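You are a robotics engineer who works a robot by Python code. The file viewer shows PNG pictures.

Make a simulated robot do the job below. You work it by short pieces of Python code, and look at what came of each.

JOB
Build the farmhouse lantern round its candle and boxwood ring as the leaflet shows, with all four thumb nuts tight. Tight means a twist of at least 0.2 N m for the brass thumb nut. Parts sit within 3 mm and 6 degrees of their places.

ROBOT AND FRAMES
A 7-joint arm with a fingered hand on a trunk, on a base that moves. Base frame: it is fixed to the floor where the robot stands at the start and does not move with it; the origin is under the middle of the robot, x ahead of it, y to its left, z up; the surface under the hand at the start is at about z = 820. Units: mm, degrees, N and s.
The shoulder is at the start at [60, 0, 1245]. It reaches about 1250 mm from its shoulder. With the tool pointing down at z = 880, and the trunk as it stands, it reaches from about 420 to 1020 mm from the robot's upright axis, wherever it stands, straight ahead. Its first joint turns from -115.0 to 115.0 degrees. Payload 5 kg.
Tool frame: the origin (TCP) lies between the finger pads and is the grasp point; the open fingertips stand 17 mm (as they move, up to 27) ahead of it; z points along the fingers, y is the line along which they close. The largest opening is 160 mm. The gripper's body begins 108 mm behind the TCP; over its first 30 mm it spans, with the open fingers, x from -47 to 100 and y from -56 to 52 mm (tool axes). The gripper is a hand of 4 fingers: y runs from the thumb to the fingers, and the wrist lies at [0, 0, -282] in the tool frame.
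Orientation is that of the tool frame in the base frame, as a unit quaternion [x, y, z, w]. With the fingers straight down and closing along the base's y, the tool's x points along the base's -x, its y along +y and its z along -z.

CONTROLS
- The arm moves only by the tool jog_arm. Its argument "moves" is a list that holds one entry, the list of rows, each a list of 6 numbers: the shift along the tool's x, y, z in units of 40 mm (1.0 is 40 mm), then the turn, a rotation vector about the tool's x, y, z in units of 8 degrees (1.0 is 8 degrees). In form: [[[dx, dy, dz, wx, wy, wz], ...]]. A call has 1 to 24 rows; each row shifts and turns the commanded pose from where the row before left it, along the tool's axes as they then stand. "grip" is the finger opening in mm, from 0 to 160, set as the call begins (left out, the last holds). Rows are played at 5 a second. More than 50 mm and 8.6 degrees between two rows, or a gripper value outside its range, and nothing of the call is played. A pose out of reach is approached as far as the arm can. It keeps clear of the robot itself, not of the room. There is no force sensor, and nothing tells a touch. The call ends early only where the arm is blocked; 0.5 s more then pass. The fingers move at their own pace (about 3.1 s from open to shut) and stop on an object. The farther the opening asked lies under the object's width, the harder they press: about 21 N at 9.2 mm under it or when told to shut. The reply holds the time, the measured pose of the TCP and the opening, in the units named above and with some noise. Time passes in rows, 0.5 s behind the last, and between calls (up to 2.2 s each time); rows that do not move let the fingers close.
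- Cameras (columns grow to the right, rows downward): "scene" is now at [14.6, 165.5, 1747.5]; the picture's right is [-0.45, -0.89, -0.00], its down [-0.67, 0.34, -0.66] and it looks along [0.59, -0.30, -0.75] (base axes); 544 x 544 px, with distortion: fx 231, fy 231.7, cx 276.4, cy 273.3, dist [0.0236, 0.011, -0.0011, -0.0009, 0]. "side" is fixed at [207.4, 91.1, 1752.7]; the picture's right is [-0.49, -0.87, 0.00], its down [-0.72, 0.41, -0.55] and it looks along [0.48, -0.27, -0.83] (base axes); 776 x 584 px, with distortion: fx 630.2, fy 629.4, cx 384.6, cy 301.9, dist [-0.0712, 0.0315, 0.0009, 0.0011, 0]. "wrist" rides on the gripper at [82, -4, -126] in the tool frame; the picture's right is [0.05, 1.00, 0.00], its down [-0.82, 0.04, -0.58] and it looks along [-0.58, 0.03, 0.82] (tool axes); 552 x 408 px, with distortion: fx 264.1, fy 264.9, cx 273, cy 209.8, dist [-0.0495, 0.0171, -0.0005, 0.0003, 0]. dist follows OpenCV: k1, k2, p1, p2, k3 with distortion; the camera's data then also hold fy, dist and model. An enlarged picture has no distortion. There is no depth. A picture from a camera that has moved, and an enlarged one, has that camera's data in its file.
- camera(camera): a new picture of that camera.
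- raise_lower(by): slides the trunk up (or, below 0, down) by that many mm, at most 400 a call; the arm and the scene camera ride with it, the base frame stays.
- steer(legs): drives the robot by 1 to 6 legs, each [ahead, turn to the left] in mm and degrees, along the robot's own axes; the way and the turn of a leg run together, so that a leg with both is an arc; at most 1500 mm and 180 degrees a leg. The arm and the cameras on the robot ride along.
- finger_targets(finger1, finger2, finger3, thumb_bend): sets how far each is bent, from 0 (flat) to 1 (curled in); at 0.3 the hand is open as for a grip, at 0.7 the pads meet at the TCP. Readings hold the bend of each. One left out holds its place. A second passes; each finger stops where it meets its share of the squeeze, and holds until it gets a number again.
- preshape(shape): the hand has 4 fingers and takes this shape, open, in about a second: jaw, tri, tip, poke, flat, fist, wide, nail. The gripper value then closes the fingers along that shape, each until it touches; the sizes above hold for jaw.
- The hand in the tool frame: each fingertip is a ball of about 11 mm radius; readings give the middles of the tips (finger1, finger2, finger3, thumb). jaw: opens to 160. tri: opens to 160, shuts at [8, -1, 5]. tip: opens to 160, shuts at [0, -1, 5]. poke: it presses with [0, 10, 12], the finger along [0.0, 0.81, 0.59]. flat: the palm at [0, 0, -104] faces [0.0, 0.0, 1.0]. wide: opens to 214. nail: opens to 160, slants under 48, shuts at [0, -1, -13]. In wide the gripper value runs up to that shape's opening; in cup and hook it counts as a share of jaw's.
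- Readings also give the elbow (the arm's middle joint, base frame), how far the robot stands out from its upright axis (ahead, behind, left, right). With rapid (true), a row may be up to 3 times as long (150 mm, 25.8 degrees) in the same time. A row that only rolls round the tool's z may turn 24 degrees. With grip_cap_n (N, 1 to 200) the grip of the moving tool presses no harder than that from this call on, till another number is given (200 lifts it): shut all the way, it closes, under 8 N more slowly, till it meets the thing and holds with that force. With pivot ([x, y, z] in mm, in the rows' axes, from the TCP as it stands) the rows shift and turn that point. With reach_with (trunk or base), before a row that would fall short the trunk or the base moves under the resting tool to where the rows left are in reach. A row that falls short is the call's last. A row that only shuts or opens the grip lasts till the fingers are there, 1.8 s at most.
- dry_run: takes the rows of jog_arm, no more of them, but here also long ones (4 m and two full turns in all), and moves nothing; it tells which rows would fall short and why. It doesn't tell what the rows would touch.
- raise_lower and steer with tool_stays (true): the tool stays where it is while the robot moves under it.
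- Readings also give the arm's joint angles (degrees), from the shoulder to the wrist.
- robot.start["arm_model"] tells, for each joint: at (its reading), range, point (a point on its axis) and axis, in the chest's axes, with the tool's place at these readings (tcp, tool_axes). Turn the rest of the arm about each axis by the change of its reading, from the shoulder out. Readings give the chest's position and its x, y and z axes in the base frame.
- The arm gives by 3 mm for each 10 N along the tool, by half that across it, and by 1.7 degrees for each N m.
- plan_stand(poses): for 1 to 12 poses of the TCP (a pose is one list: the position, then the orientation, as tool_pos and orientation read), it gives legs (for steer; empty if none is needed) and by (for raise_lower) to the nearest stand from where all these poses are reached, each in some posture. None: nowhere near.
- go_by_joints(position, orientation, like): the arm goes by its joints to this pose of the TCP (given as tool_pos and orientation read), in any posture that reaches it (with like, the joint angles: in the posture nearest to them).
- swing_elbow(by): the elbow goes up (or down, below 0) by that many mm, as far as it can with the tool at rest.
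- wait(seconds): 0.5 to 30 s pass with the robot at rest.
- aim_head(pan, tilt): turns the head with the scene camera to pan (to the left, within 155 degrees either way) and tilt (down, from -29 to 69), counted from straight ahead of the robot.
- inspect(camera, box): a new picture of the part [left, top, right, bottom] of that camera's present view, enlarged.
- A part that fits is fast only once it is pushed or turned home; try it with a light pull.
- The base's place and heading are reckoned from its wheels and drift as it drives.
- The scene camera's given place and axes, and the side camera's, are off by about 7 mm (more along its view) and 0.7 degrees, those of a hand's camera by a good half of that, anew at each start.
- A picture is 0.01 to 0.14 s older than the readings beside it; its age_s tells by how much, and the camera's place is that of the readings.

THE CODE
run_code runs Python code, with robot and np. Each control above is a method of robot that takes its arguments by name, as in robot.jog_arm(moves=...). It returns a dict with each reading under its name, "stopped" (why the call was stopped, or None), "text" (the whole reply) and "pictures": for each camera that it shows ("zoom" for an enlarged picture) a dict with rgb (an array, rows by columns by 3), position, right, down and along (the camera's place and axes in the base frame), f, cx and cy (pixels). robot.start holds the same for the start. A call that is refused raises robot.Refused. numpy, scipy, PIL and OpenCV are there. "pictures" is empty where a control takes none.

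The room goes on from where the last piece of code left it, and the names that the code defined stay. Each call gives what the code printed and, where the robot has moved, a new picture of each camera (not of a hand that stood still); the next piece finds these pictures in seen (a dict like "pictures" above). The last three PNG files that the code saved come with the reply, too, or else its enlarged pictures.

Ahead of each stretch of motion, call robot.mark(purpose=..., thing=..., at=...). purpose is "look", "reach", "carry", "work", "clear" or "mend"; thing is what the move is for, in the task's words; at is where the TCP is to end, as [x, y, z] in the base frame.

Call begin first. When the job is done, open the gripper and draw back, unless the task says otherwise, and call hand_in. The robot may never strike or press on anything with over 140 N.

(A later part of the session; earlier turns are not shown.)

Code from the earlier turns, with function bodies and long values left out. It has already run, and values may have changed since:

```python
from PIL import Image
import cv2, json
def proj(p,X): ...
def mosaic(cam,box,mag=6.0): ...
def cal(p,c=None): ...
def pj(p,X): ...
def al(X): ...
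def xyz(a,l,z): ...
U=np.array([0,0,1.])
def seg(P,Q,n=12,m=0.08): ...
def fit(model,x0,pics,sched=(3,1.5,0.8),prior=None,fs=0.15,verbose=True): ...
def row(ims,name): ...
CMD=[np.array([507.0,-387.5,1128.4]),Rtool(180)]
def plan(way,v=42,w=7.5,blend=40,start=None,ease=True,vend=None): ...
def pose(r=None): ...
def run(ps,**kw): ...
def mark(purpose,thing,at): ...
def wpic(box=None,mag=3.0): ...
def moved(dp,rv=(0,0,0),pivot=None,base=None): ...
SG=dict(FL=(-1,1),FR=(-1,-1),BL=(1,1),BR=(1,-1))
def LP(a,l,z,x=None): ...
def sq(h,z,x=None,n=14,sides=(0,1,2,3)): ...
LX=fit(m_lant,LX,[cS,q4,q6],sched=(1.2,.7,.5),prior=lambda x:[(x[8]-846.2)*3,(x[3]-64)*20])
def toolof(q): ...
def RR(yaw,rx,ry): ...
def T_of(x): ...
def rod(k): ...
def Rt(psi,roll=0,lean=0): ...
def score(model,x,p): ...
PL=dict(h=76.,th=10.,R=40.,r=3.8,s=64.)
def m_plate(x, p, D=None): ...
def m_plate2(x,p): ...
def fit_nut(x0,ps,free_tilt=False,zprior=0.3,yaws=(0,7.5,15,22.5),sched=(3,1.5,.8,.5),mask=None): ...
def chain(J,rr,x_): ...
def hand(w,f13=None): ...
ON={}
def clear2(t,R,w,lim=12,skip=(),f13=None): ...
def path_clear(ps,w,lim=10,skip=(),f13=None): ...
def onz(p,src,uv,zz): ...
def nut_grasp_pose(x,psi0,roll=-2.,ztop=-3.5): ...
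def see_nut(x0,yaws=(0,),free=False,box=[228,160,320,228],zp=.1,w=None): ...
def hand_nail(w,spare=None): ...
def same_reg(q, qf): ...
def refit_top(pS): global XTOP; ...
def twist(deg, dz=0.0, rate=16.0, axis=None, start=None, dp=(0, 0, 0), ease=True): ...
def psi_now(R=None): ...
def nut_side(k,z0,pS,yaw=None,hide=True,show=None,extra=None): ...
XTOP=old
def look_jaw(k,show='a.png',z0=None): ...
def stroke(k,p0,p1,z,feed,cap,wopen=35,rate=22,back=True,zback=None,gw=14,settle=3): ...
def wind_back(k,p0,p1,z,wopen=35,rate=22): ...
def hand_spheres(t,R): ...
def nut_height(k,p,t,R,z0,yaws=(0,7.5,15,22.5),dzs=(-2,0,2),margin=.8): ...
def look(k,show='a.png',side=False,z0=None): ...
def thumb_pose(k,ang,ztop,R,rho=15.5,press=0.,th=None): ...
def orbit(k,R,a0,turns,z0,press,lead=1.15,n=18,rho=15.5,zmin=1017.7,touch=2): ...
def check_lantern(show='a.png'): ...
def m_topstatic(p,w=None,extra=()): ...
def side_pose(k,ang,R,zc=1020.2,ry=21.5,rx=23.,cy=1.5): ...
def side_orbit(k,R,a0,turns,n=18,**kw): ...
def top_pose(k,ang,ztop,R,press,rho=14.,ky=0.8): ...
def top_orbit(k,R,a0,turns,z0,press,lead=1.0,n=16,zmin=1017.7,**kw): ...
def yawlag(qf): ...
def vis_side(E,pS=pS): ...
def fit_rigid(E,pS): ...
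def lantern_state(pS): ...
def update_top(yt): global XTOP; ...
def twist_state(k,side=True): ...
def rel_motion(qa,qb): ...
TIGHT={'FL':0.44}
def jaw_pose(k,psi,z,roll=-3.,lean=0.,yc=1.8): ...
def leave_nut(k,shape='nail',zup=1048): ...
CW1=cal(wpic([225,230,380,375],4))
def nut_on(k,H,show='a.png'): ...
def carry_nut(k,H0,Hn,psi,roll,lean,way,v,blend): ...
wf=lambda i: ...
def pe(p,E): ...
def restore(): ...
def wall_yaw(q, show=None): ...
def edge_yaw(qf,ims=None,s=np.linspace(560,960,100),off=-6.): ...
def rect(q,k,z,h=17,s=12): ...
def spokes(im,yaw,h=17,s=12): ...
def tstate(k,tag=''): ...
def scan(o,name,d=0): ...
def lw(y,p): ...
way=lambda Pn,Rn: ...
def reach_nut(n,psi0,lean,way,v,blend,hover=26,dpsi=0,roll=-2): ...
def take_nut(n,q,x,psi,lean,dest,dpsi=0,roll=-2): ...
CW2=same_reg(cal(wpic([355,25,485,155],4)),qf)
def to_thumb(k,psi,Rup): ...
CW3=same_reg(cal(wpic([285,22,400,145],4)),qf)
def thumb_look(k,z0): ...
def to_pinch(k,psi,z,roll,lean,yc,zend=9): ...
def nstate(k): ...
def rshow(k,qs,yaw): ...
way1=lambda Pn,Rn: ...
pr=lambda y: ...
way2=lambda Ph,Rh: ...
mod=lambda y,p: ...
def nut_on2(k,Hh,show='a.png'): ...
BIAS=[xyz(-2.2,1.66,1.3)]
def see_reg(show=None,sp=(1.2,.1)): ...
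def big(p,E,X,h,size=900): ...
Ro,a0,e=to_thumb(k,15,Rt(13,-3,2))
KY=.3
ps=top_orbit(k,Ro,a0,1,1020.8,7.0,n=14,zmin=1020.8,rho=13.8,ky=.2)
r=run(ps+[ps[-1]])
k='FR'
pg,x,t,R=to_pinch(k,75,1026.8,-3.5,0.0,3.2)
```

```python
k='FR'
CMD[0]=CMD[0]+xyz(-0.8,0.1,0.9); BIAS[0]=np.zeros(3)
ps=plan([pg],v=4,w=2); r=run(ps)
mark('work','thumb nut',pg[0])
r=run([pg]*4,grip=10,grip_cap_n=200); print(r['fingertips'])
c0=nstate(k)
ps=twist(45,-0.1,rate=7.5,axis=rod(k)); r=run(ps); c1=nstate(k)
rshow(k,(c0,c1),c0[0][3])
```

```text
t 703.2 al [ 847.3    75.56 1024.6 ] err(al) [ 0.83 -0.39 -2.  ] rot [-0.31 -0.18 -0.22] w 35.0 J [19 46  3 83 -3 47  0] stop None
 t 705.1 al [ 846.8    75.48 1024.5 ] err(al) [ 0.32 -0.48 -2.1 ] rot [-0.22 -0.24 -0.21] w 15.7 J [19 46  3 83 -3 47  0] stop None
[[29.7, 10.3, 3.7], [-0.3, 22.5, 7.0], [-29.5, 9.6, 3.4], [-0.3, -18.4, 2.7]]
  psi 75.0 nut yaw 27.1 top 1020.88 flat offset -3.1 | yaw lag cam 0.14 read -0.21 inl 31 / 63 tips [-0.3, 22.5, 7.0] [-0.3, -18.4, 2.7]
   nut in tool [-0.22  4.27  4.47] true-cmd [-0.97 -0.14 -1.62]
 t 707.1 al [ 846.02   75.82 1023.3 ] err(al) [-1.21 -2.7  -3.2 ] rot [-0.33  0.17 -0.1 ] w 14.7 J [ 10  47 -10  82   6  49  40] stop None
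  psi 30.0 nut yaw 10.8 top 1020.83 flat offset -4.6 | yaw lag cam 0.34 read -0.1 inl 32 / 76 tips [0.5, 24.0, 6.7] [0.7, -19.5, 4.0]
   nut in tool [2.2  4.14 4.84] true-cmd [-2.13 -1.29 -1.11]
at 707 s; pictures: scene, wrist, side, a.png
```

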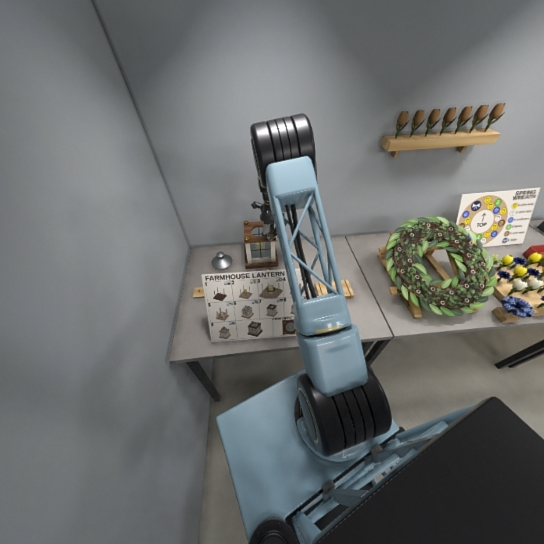

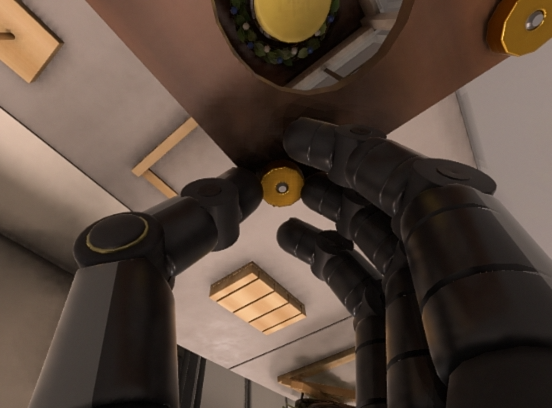

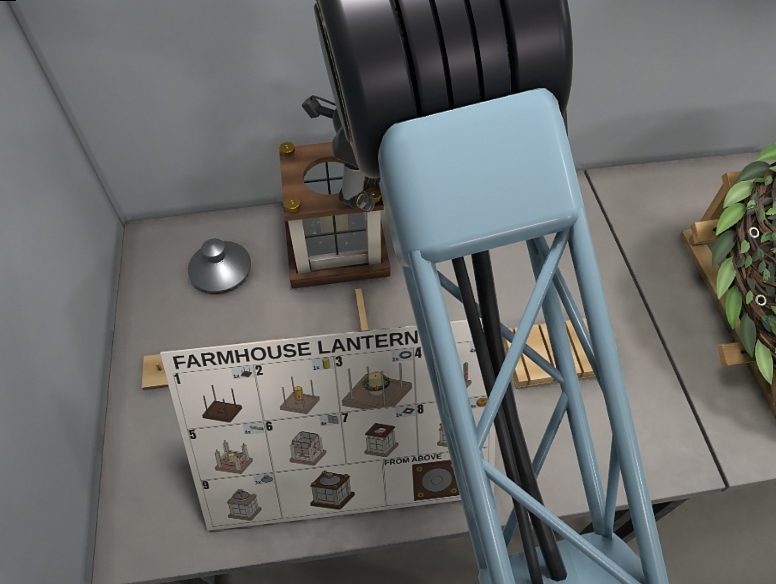

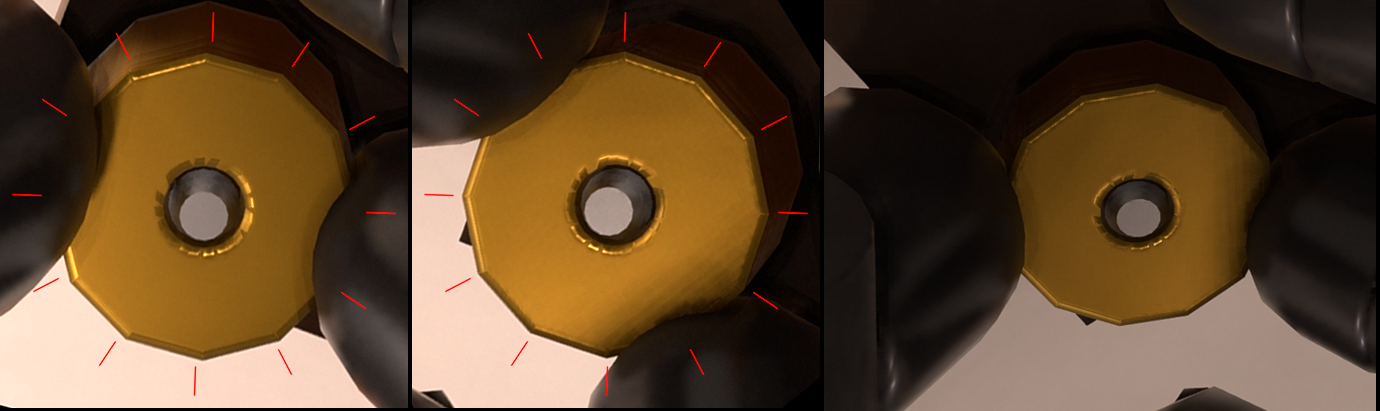

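```python
k='FR'
ex=Rt(15)[:,0]
ps=twist(32,0,rate=6.5,axis=rod(k)+xyz(1.2,.4,0),dp=1.3*ex); r=run(ps); print(r['fingertips']); c2=nstate(k)
rshow(k,(c0,c1,c2),26.6)
```

```text
t 709.0 al [ 843.82   80.44 1027.2 ] err(al) [-6.01 -0.65  0.7 ] rot [-0.25  0.85  0.83] w 12.5 J [  4  49 -18  79  12  54  67] stop None
[[30.0, 15.0, 5.6], [0.4, 16.6, 6.9], [-30.4, 12.1, 4.4], [0.7, -19.5, 4.0]]
  psi -2.0 nut yaw 26.9 top 1019.65 flat offset 13.2 | yaw lag cam 0.64 read 0.83 inl 9 / 77 tips [0.4, 16.6, 6.9] [0.7, -19.5, 4.0]
   nut in tool [1.89 0.38 5.6 ] true-cmd [-2.8  -4.24 -0.09]
at 709 s; pictures: scene, wrist, side, a.png
```

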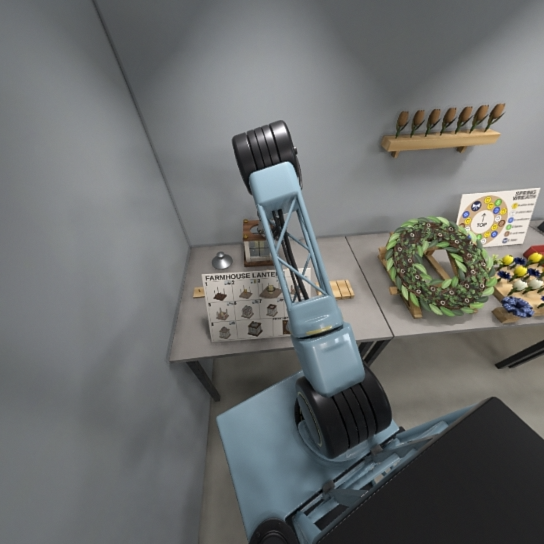

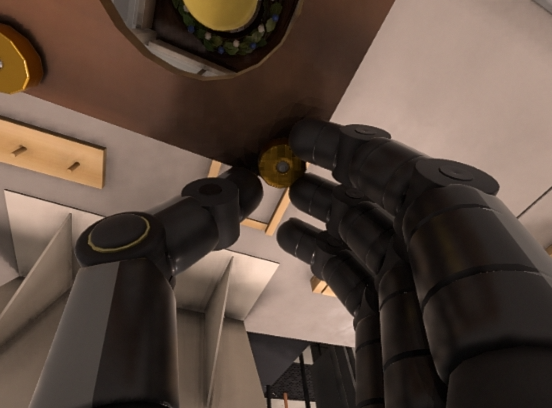

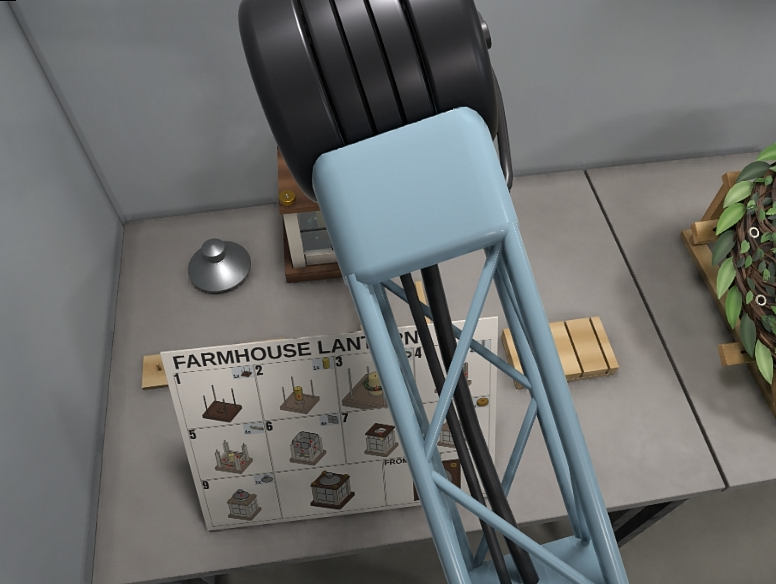

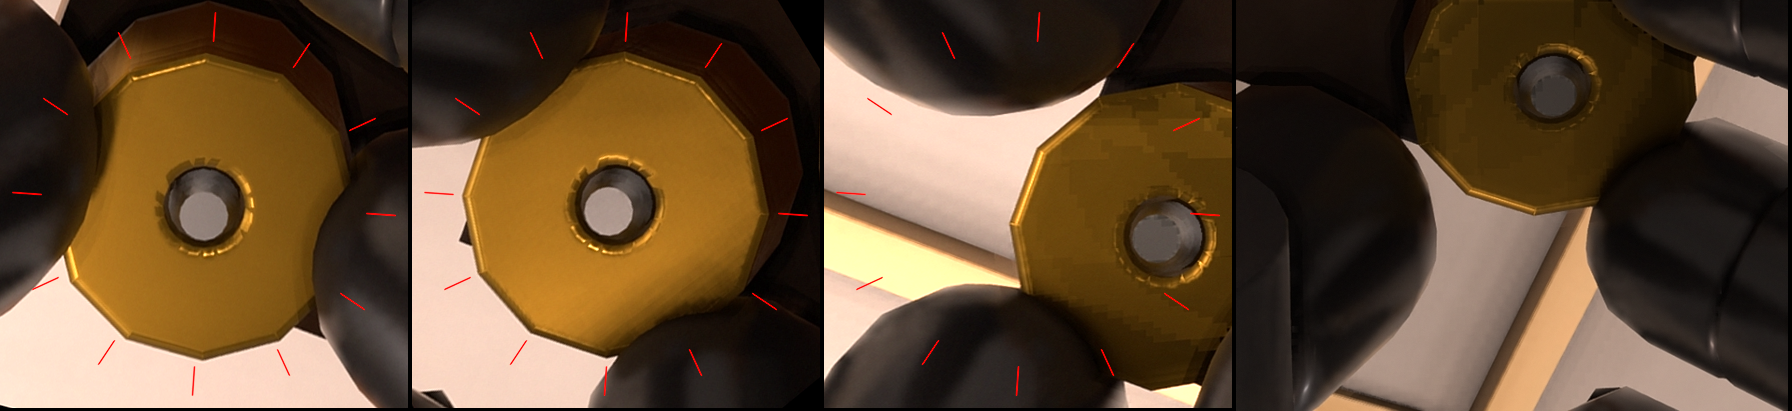

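```python
pS=cal(mosaic('side',[265,135,345,295],6)); 
E=np.vstack([m_plate2(XTOP,pS),sq(LX[6],LX[5],n=24)])
im=pS['rgb'].copy()
for v in pj(pS,E[:,:3]): cv2.circle(im,(int(v[0]),int(v[1])),2,(255,0,0),-1)
qw=cal(wpic([0,0,552,408],2.5)); iw=np.clip(qw['rgb']*1.6,0,255).astype(np.uint8)
for v in pj(qw,m_plate(XTOP,qw)[:,:3]): 
    if abs(v).max()<5000: cv2.circle(iw,(int(v[0]),int(v[1])),2,(255,0,0),-1)
row([im,iw],'a.png')
pC=mosaic('scene',[235,205,290,275],6); Image.fromarray(pC['rgb']).save('c.png')
```

```text
at 709 s; pictures: c.png
```

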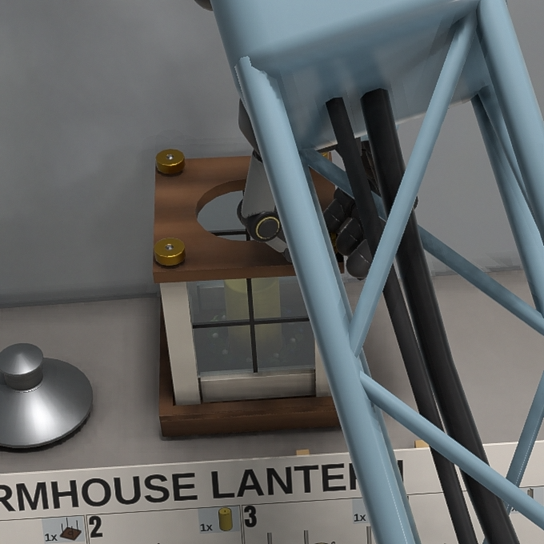

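View /workdir/runs/start0/a.png

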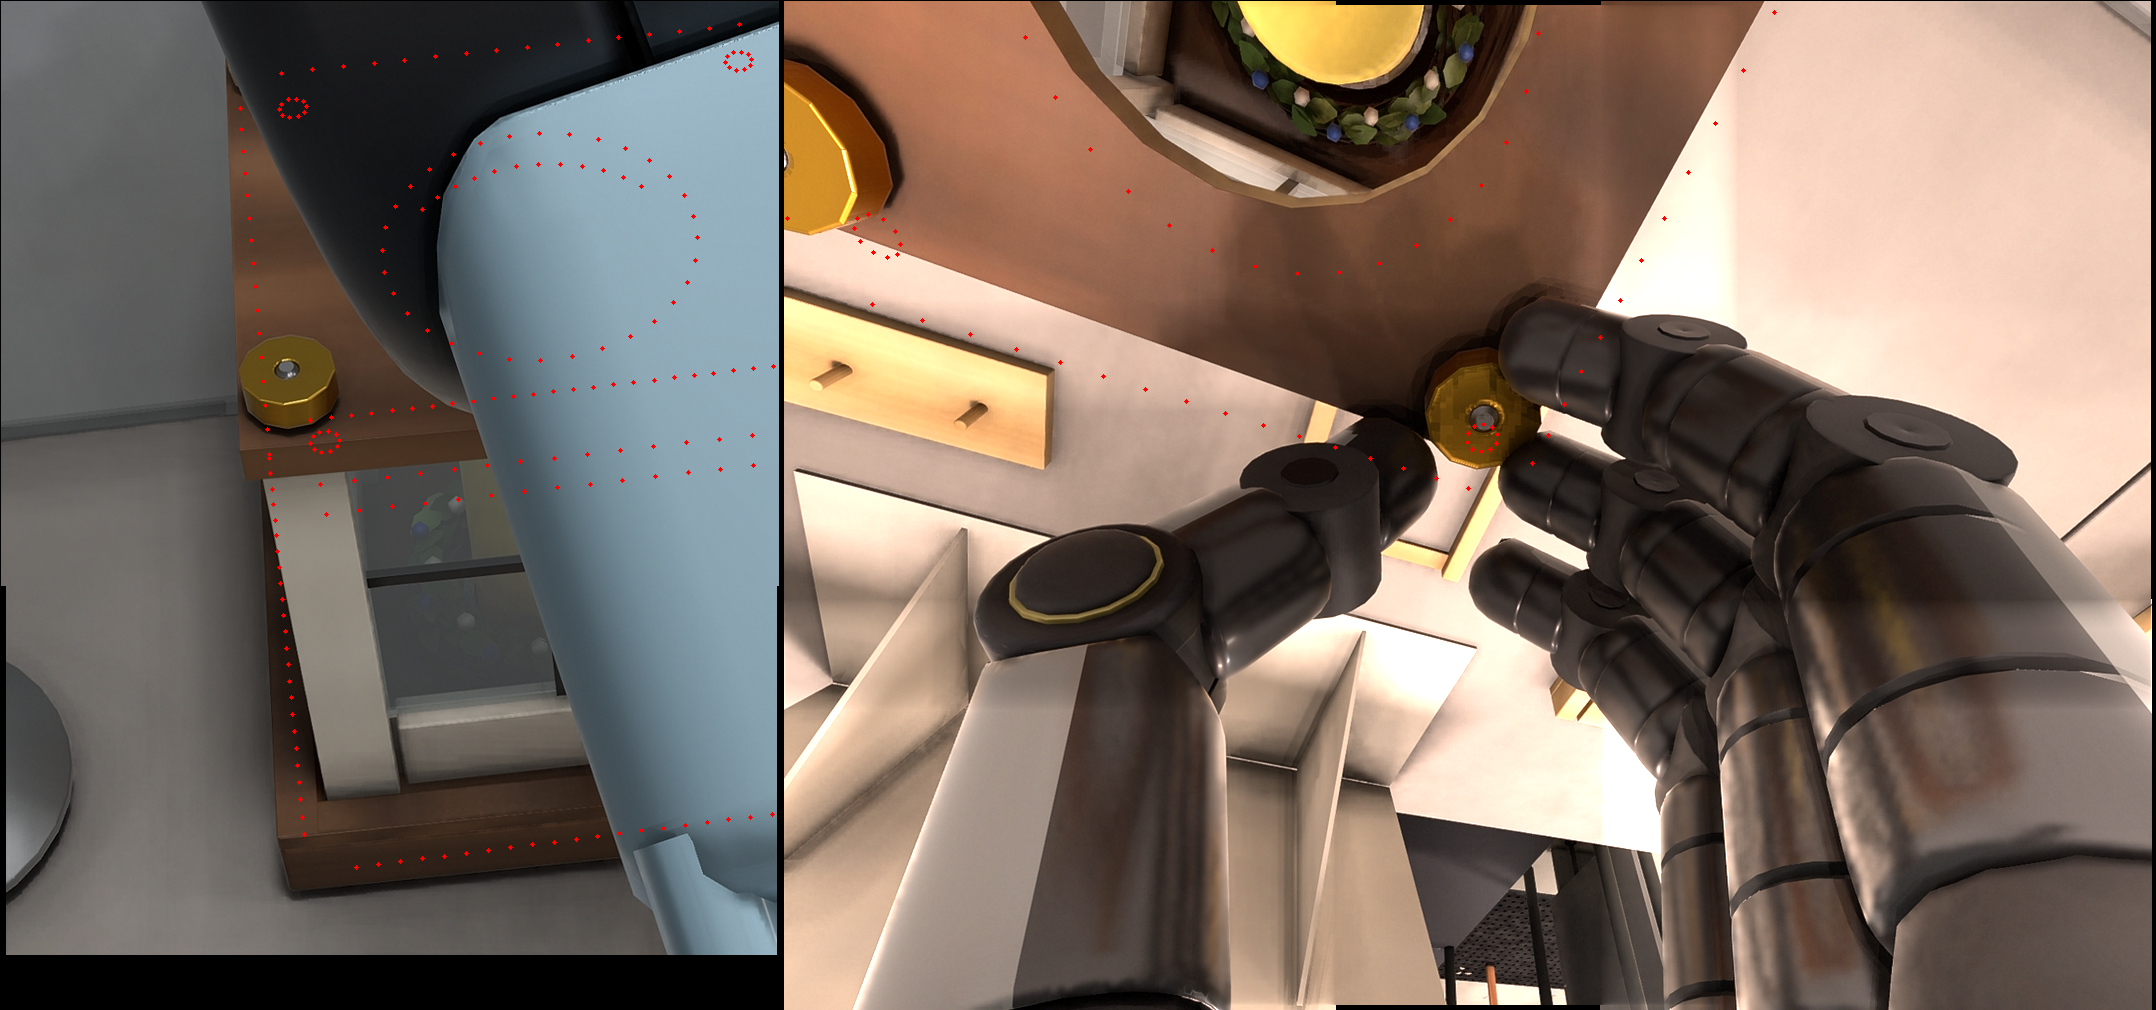

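```python
k='FR'
up=CMD[0]+xyz(-5,-1,22); mark('mend','thumb nut',up)
p1=moved(xyz(-5,-1,1.0)); r=run([p1]); print(r['fingertips'])
r=run([moved(1*U),moved(6*U),moved(14*U),moved(20*U)],grip=38,grip_cap_n=200); print(r['fingertips'])
pS=cal(mosaic('side',[265,135,345,295],6)); qw=cal(wpic([0,0,552,408],2.5))
```

```text
t 709.7 al [ 841.7    80.38 1025.4 ] err(al) [-3.13  0.29 -2.1 ] rot [-0.27  0.58  0.26] w 13.2 J [  4  48 -18  80  12  53  68] stop None
[[30.0, 15.0, 5.6], [0.4, 16.6, 6.9], [-29.6, 12.0, 4.4], [0.7, -19.5, 4.0]]
 t 710.9 al [ 844.48   78.44 1047.  ] err(al) [-0.36 -1.65 -0.5 ] rot [-0.32  0.05 -0.3 ] w 37.7 J [  4  47 -19  80  12  54  68] stop None
[[29.4, 29.7, 7.1], [0.0, 29.0, 7.1], [-30.1, 29.5, 6.3], [0.0, -30.5, 4.3]]
at 711 s; pictures: scene, wrist, side, 2888_zoom.png, 2889_zoom.png, 2890_zoom.png
```

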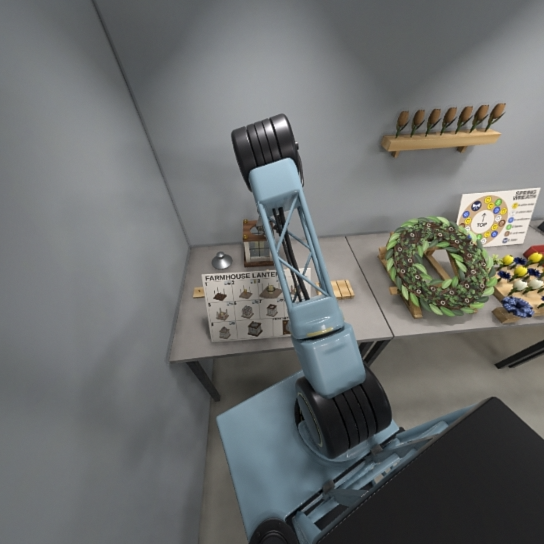

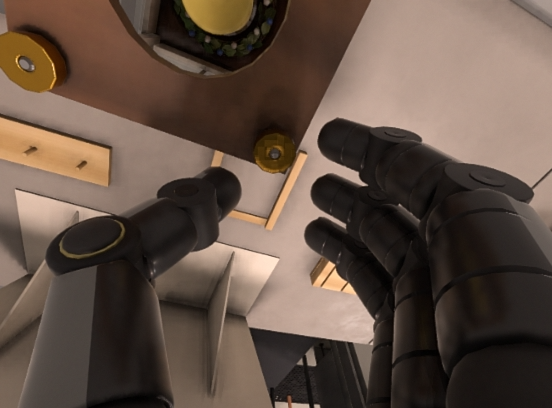

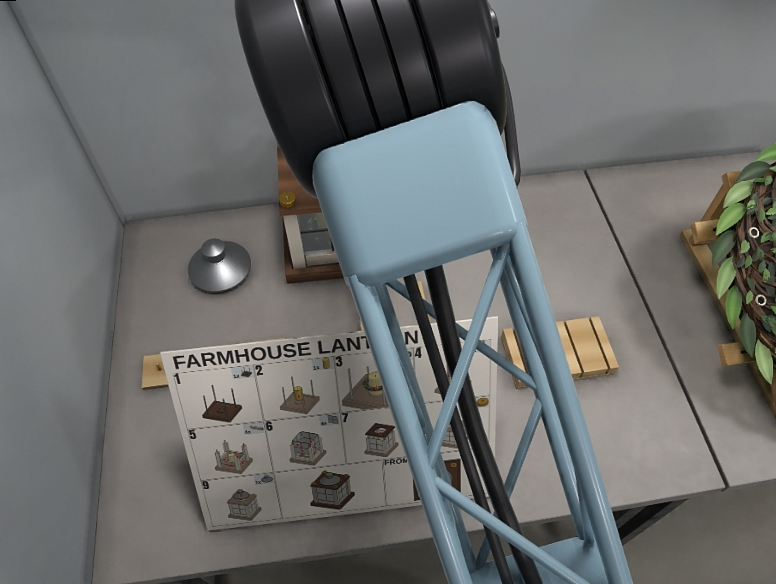

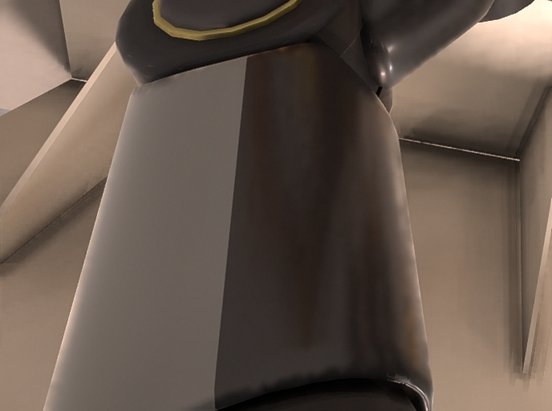

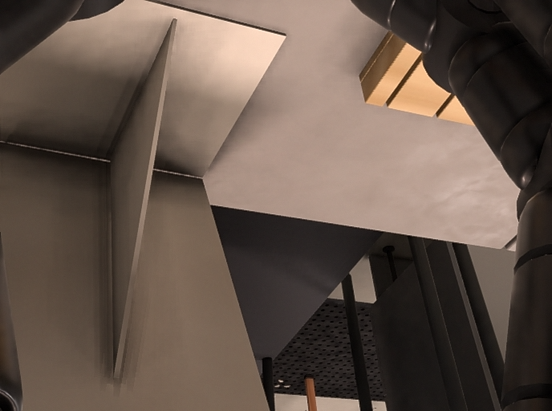

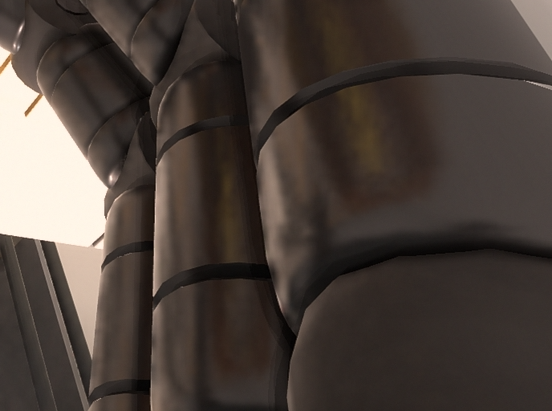

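```python
print(LX,XTOP,PL,SG)
c0_=LP(0,0,821.3); t,R=toolof(qw)
Ew=m_plate(XTOP,qw)[:96]
Es=np.vstack([seg(LP(-79,79,1007.8),LP(60,79,1007.8),14),seg(LP(-79,79,1007.8),LP(-79,25,1007.8),8),seg(LP(-79,79,995.9),LP(-79,25,995.9),8),seg(LP(-LX[6],LX[6],LX[5]),LP(20,LX[6],LX[5]),12),seg(LP(-LX[6],LX[6],LX[5]),LP(-LX[6],-5,LX[5]),12)])
def mv(E,y):
    D=RR(y[2],0,0); return np.c_[(E[:,:3]-c0_)@D.T+c0_+np.r_[y[:2],0],E[:,3:]@D.T]
best=None
for da in (9,12,15):
    for dl in (4,7,10):
        for dy in (-3,-1,1):
            y=fit(lambda y,p:mv(Es,y),np.r_[xyz(da,dl,0)[:2],dy],[pS],sched=(2.5,1.2,.6),verbose=False); n=score(lambda y,p:mv(Es,y),y,pS)
            if best is None or n>best[0]: best=(n,y)
n,y=best; print(n,len(Es),al(np.r_[y[:2],0]),y[2])
im=pS['rgb'].copy()
for v in pj(pS,mv(Es,y)[:,:3]): cv2.circle(im,(int(v[0]),int(v[1])),2,(255,0,0),-1)
iw=np.clip(qw['rgb']*1.3,0,255).astype(np.uint8)
for v in pj(qw,mv(Ew,y)[:,:3]): 
    if abs(v).max()<5000: cv2.circle(iw,(int(v[0]),int(v[1])),2,(255,0,0),-1)
row([im,iw[:600]],'lant.png')
```

```text
[ 903.1  -195.57  -20.34   63.97 1021.89  851.69   89.92   77.67  846.2   852.21   28.39   25.77] [ 902.48 -196.   1007.81  -20.63    0.      0.  ] {'h': 78.97, 'th': 11.9, 'R': 43.65, 'r': 3.83, 's': 64.0} {'FL': (-1, 1), 'FR': (-1, -1), 'BL': (1, 1), 'BR': (1, -1)}
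44 54 [8.77 5.03 0.  ] -2.176581237937885
at 711 s; pictures: none, as the robot has not moved
```

View /workdir/runs/start0/lant.png

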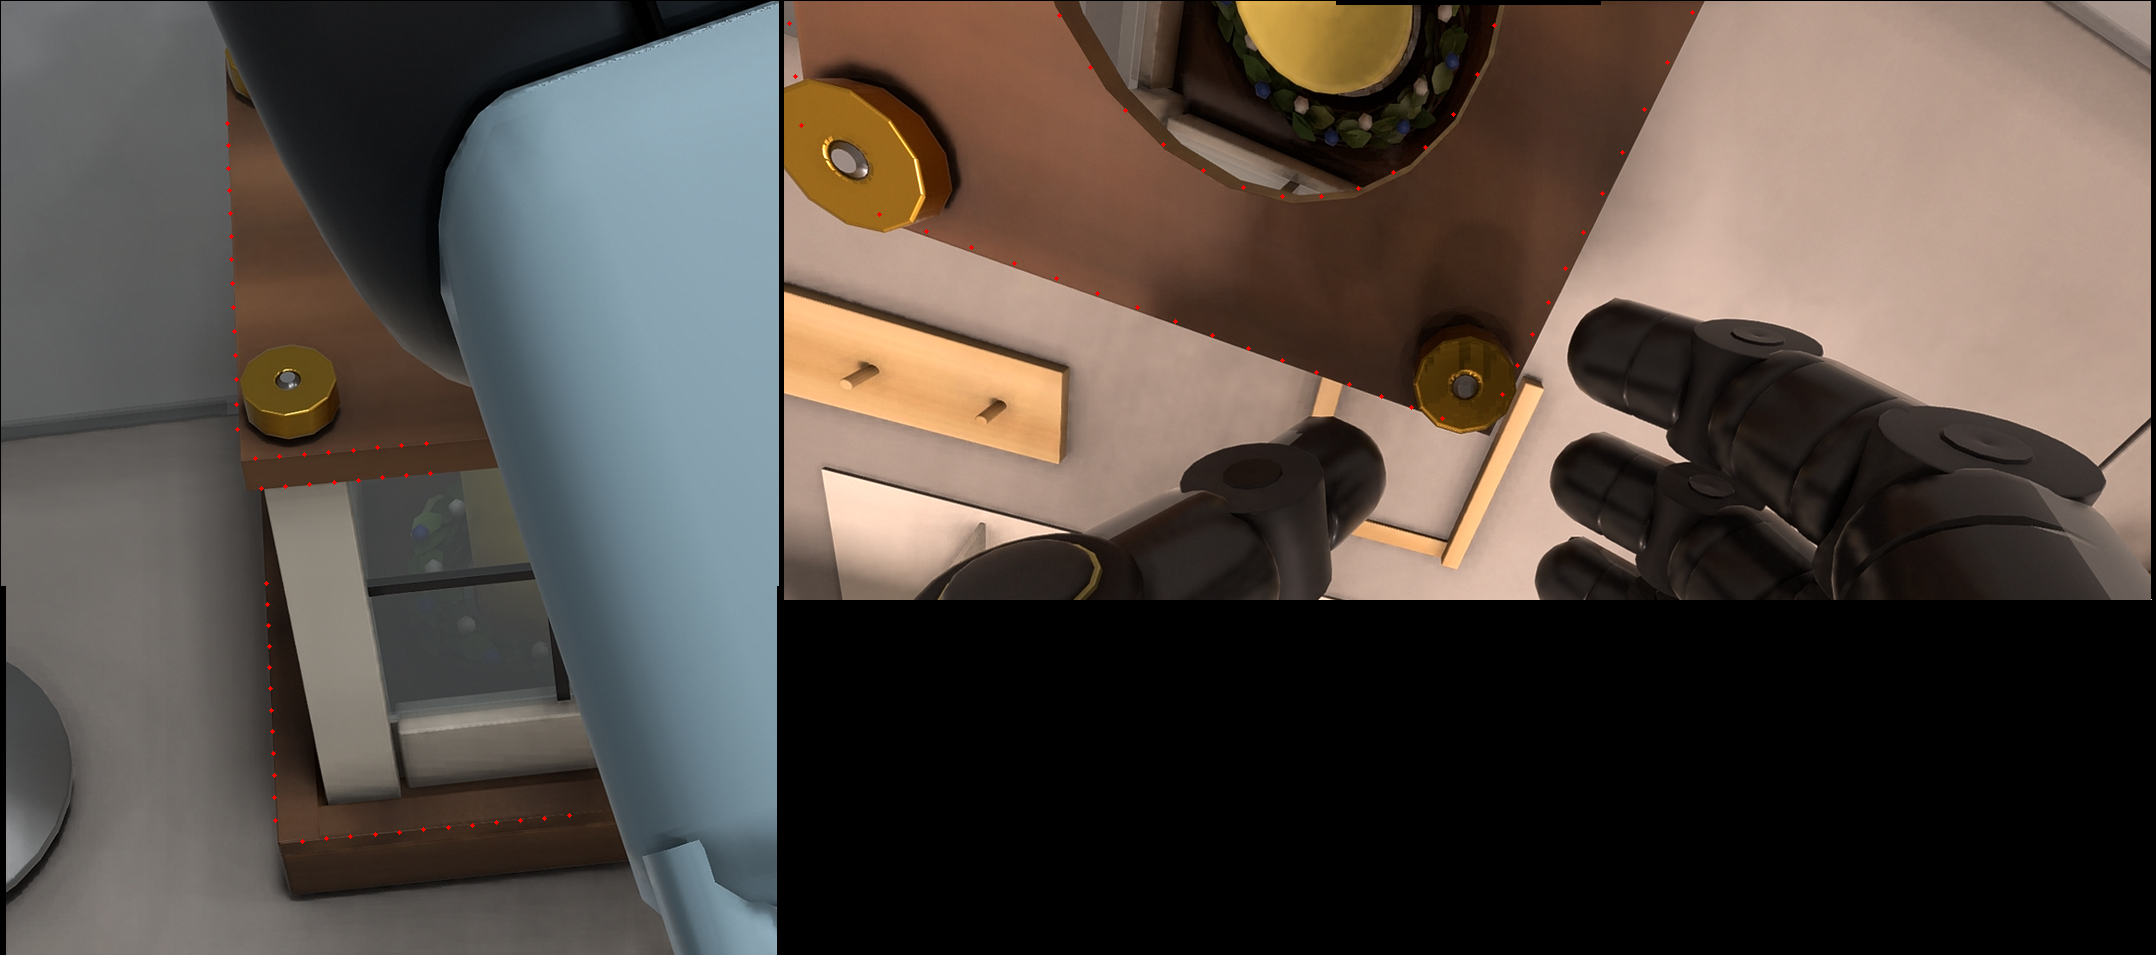

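```python
B_,Q_=T_of(XTOP); W=lambda a,b,z=0:B_+Q_@[a,b,z]; h=PL['h']
Es=np.vstack([seg(W(-h,h),W(60,h),14),seg(W(-h,h),W(-h,25),8),seg(W(-h,h,-11.9),W(-h,25,-11.9),8),seg(LP(-LX[6],LX[6],LX[5]),LP(20,LX[6],LX[5]),12),seg(LP(-LX[6],LX[6],LX[5]),LP(-LX[6],-5,LX[5]),12)])
y=fit(lambda y,p:mv(Es,y),y,[pS],sched=(1.5,.8,.5)); print(al(np.r_[y[:2],0]),y[2])
LX_old,XTOP_old=LX.copy(),XTOP.copy()
update_top(y); LX[:2]+=y[:2]; LX[2]+=y[2]; print(al(LP(0,0,0)),LX[2],XTOP)
k='FR'; BIAS[0]=np.zeros(3)
x,xs,(t,R)=look(k,show='a.png')
qf=see_reg(); print(qf['reg'],score(lambda x,p:qf['E'],None,qf))
pw=cal(dict(seen['wrist'],cam='wrist')); u=proj(pw,np.r_[rod(k)[:2],1018]); qn=same_reg(cal(wpic([u[0]-46,u[1]-34,u[0]+46,u[1]+34],6)),qf)
row([np.clip(spokes(rect(qn,k,1020.7),26.6+y[2])*1.8,0,255).astype(np.uint8)],'b.png')
```

```text
side found 54 / 54 inl 54 med 0.05
[9.27 5.52 0.  ] -1.7386110469820701
[922.47 146.58   0.  ] -22.074772337658423 [ 913.1  -194.15 1007.81  -22.37    0.      0.  ]
  wrist nut FR top 1020.8 off [-0.08 -0.18] yaw 22.8 66 / 68 tip pts 16
  true-cmd [ 0.05  0.67 -1.05] rot [-0.29  0.02 -0.16]
[ 1.45  1.01 -0.53  0.02  0.    0.  ] 37
at 711 s; pictures: a.png, b.png
```

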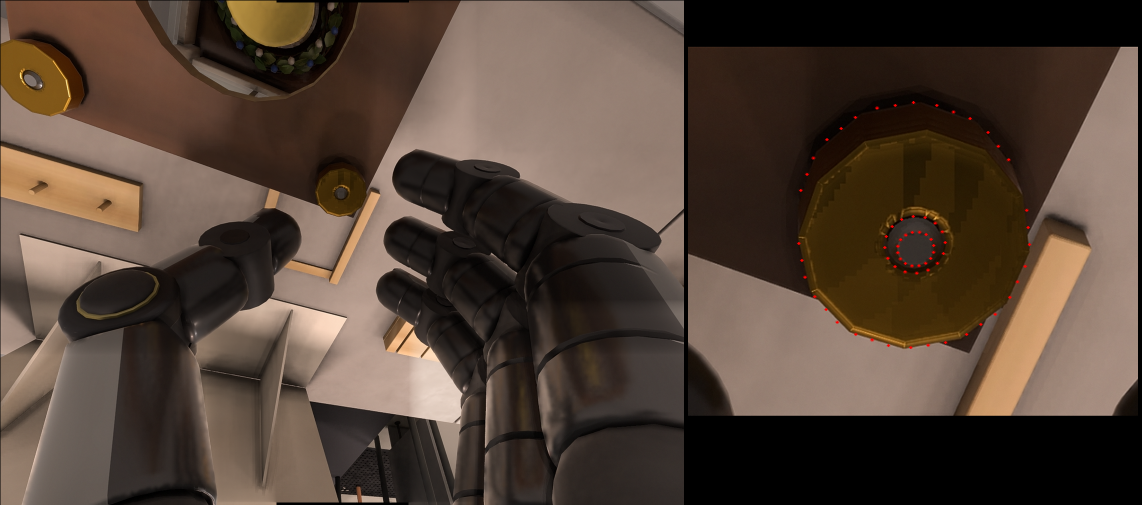

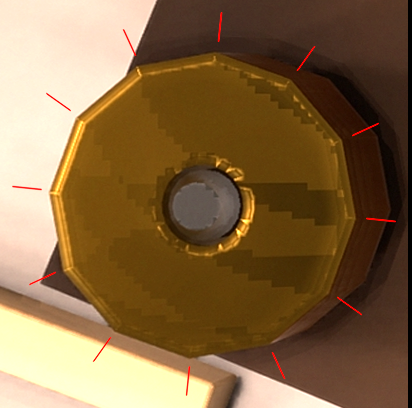

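```python
k='FR'
CMD[0]=CMD[0]+xyz(-0.3,0.3,-1.0); BIAS[0]=np.zeros(3)
pg=jaw_pose(k,41,1027.6,-3,0,3.6); mark('reach','thumb nut',pg[0])
ps=plan([(pg[0]+15*U,Rt(36,-3,0)),pg],v=[8,4.5],w=8,blend=4); print(len(ps),path_clear(ps,36,12))
r=run(ps,grip=34); print(r['fingertips'])
c3=nstate(k); rshow(k,(c3,),24.9)
```

```text
11 {'nutFR': 1.6, 'lantern': 3.8, 'rodFR': 11.4}
 t 713.2 al [ 855.24   84.18 1027.3 ] err(al) [ 1.36 -1.42 -0.1 ] rot [-0.31 -0.25 -0.15] w 33.9 J [11 47 -7 80  5 50 30] stop None
[[30.1, 27.0, 7.3], [1.0, 27.6, 6.8], [-30.4, 27.1, 7.0], [-0.4, -28.7, 4.3]]
  psi 41.0 nut yaw 27.7 top 1020.86 flat offset 2.1 | yaw lag cam -0.4 read -0.15 inl 30 / 76 tips [1.0, 27.6, 6.8] [-0.4, -28.7, 4.3]
   nut in tool [-0.67  3.62  7.1 ] true-cmd [0.19 0.48 0.27]
at 713 s; pictures: scene, wrist, side, a.png
```

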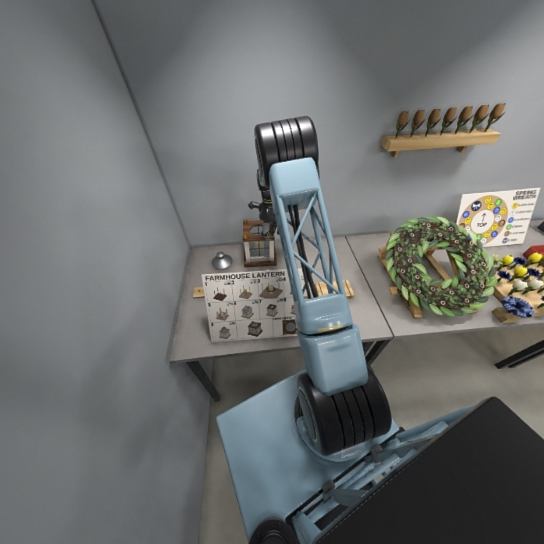

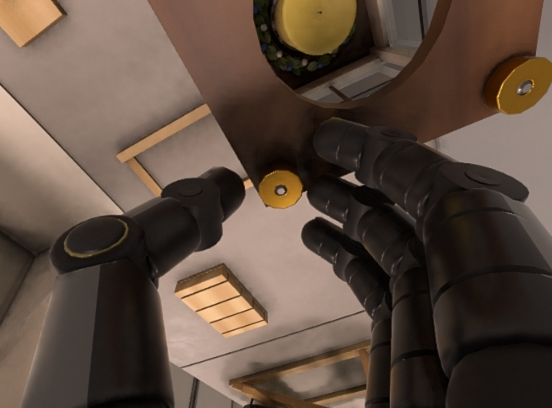

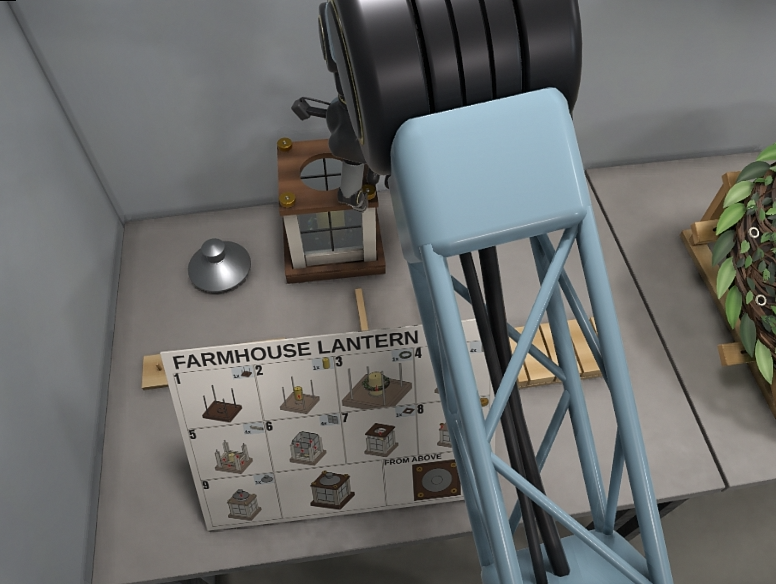

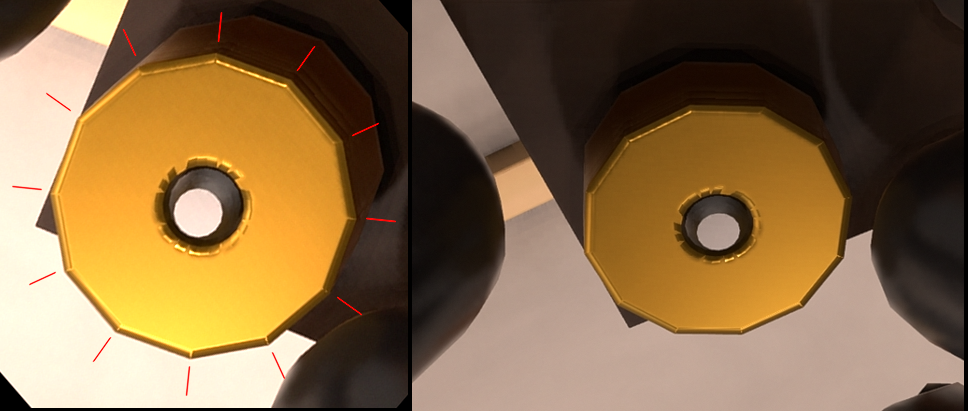

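```python
k='FR'
mark('work','thumb nut',CMD[0])
p_=moved(-0.5*U)
r=run([p_]*4,grip=10,grip_cap_n=200); print(r['fingertips'])
c4=nstate(k)
assert abs(np.linalg.norm(al(pose()[0]-CMD[0])))<5
ps=twist(20,0,rate=6,axis=rod(k)); r=run(ps); print(r['fingertips']); c5=nstate(k)
rshow(k,(c3,c4,c5),24.9)
```

```text
t 715.1 al [ 853.58   83.76 1027.1 ] err(al) [-0.3  -1.84  0.2 ] rot [-0.14 -0.26 -0.25] w 14.5 J [11 47 -7 80  5 50 30] stop None
[[30.2, 10.2, 4.0], [0.7, 24.0, 7.3], [-30.2, 10.7, 3.4], [0.2, -18.3, 2.4]]
  psi 41.0 nut yaw 23.0 top 1020.78 flat offset -2.8 | yaw lag cam -0.18 read -0.25 inl 30 / 74 tips [0.7, 24.0, 7.3] [0.2, -18.3, 2.4]
   nut in tool [-0.39  4.12  7.28] true-cmd [-0.39  0.42  0.92]
 t 716.6 al [ 855.23   83.64 1028.4 ] err(al) [ 0.53 -3.01  1.5 ] rot [-0.4  -0.28 -0.14] w 13.3 J [  8  48 -13  80   8  52  48] stop None
[[30.3, 10.8, 5.1], [0.2, 23.2, 7.9], [-30.2, 12.9, 4.9], [0.0, -18.8, 4.2]]
  psi 21.0 nut yaw 24.4 top 1020.8 flat offset -11.9 | yaw lag cam 0.29 read -0.14 inl 33 / 76 tips [0.2, 23.2, 7.9] [0.0, -18.8, 4.2]
   nut in tool [0.92 3.55 8.41] true-cmd [-0.84 -0.78  2.09]
at 717 s; pictures: scene, wrist, side, a.png
```

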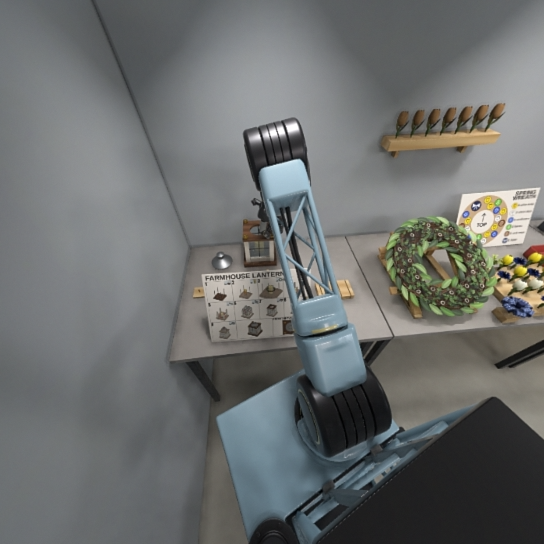

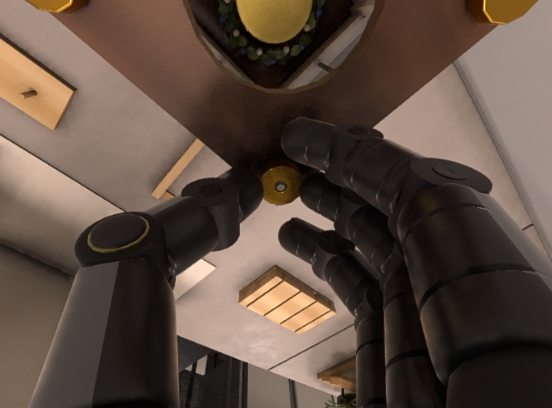

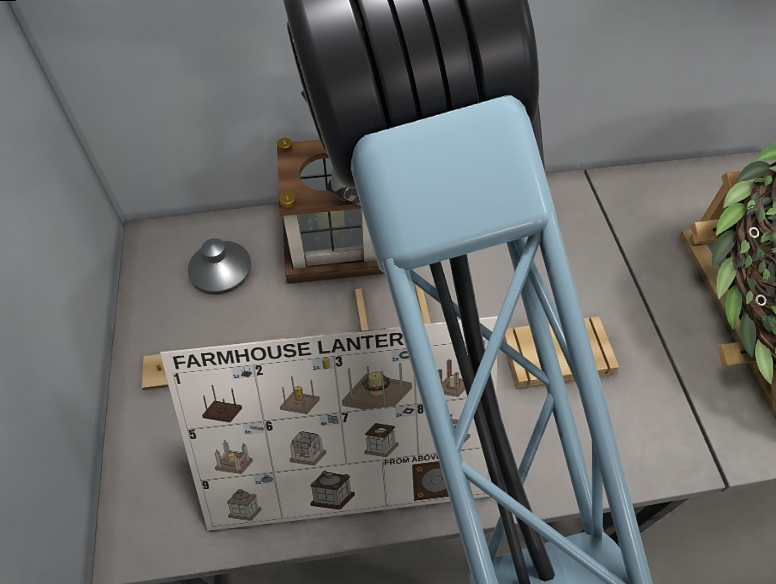

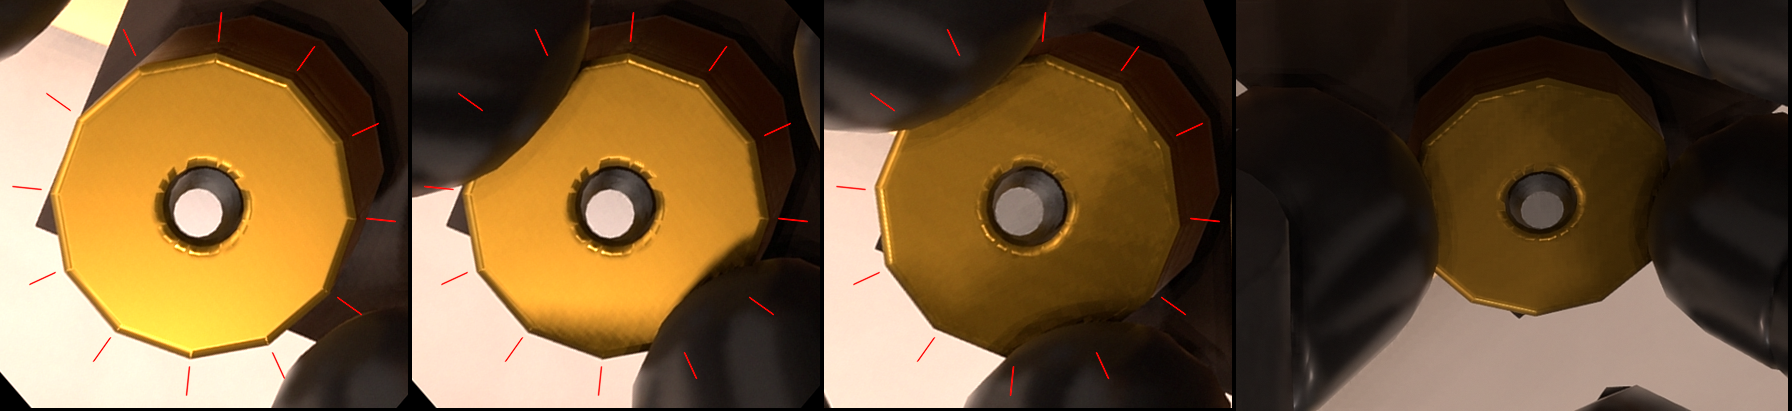

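```python
ON['FR']=1020.8; TIGHT['FR']='stall'
SC3=cal(mosaic('side',[180,228,260,302],6))
pC=cal(mosaic('scene',[200,240,245,280],6))
def up(p,h=560): return cv2.resize(np.clip(p['rgb']*1.25,0,255).astype(np.uint8),None,fx=h/p['rgb'].shape[0],fy=h/p['rgb'].shape[0],interpolation=cv2.INTER_CUBIC)
row([up(SC3),up(CW2),up(CW3)],'cap1.png'); row([up(CW1),up(pC)],'cap2.png')
pL=cal(mosaic('side',[205,455,500,525],6)); Image.fromarray(pL['rgb']).save('leaf.png')
```

```text
at 717 s; pictures: cap1.png, cap2.png, leaf.png
```

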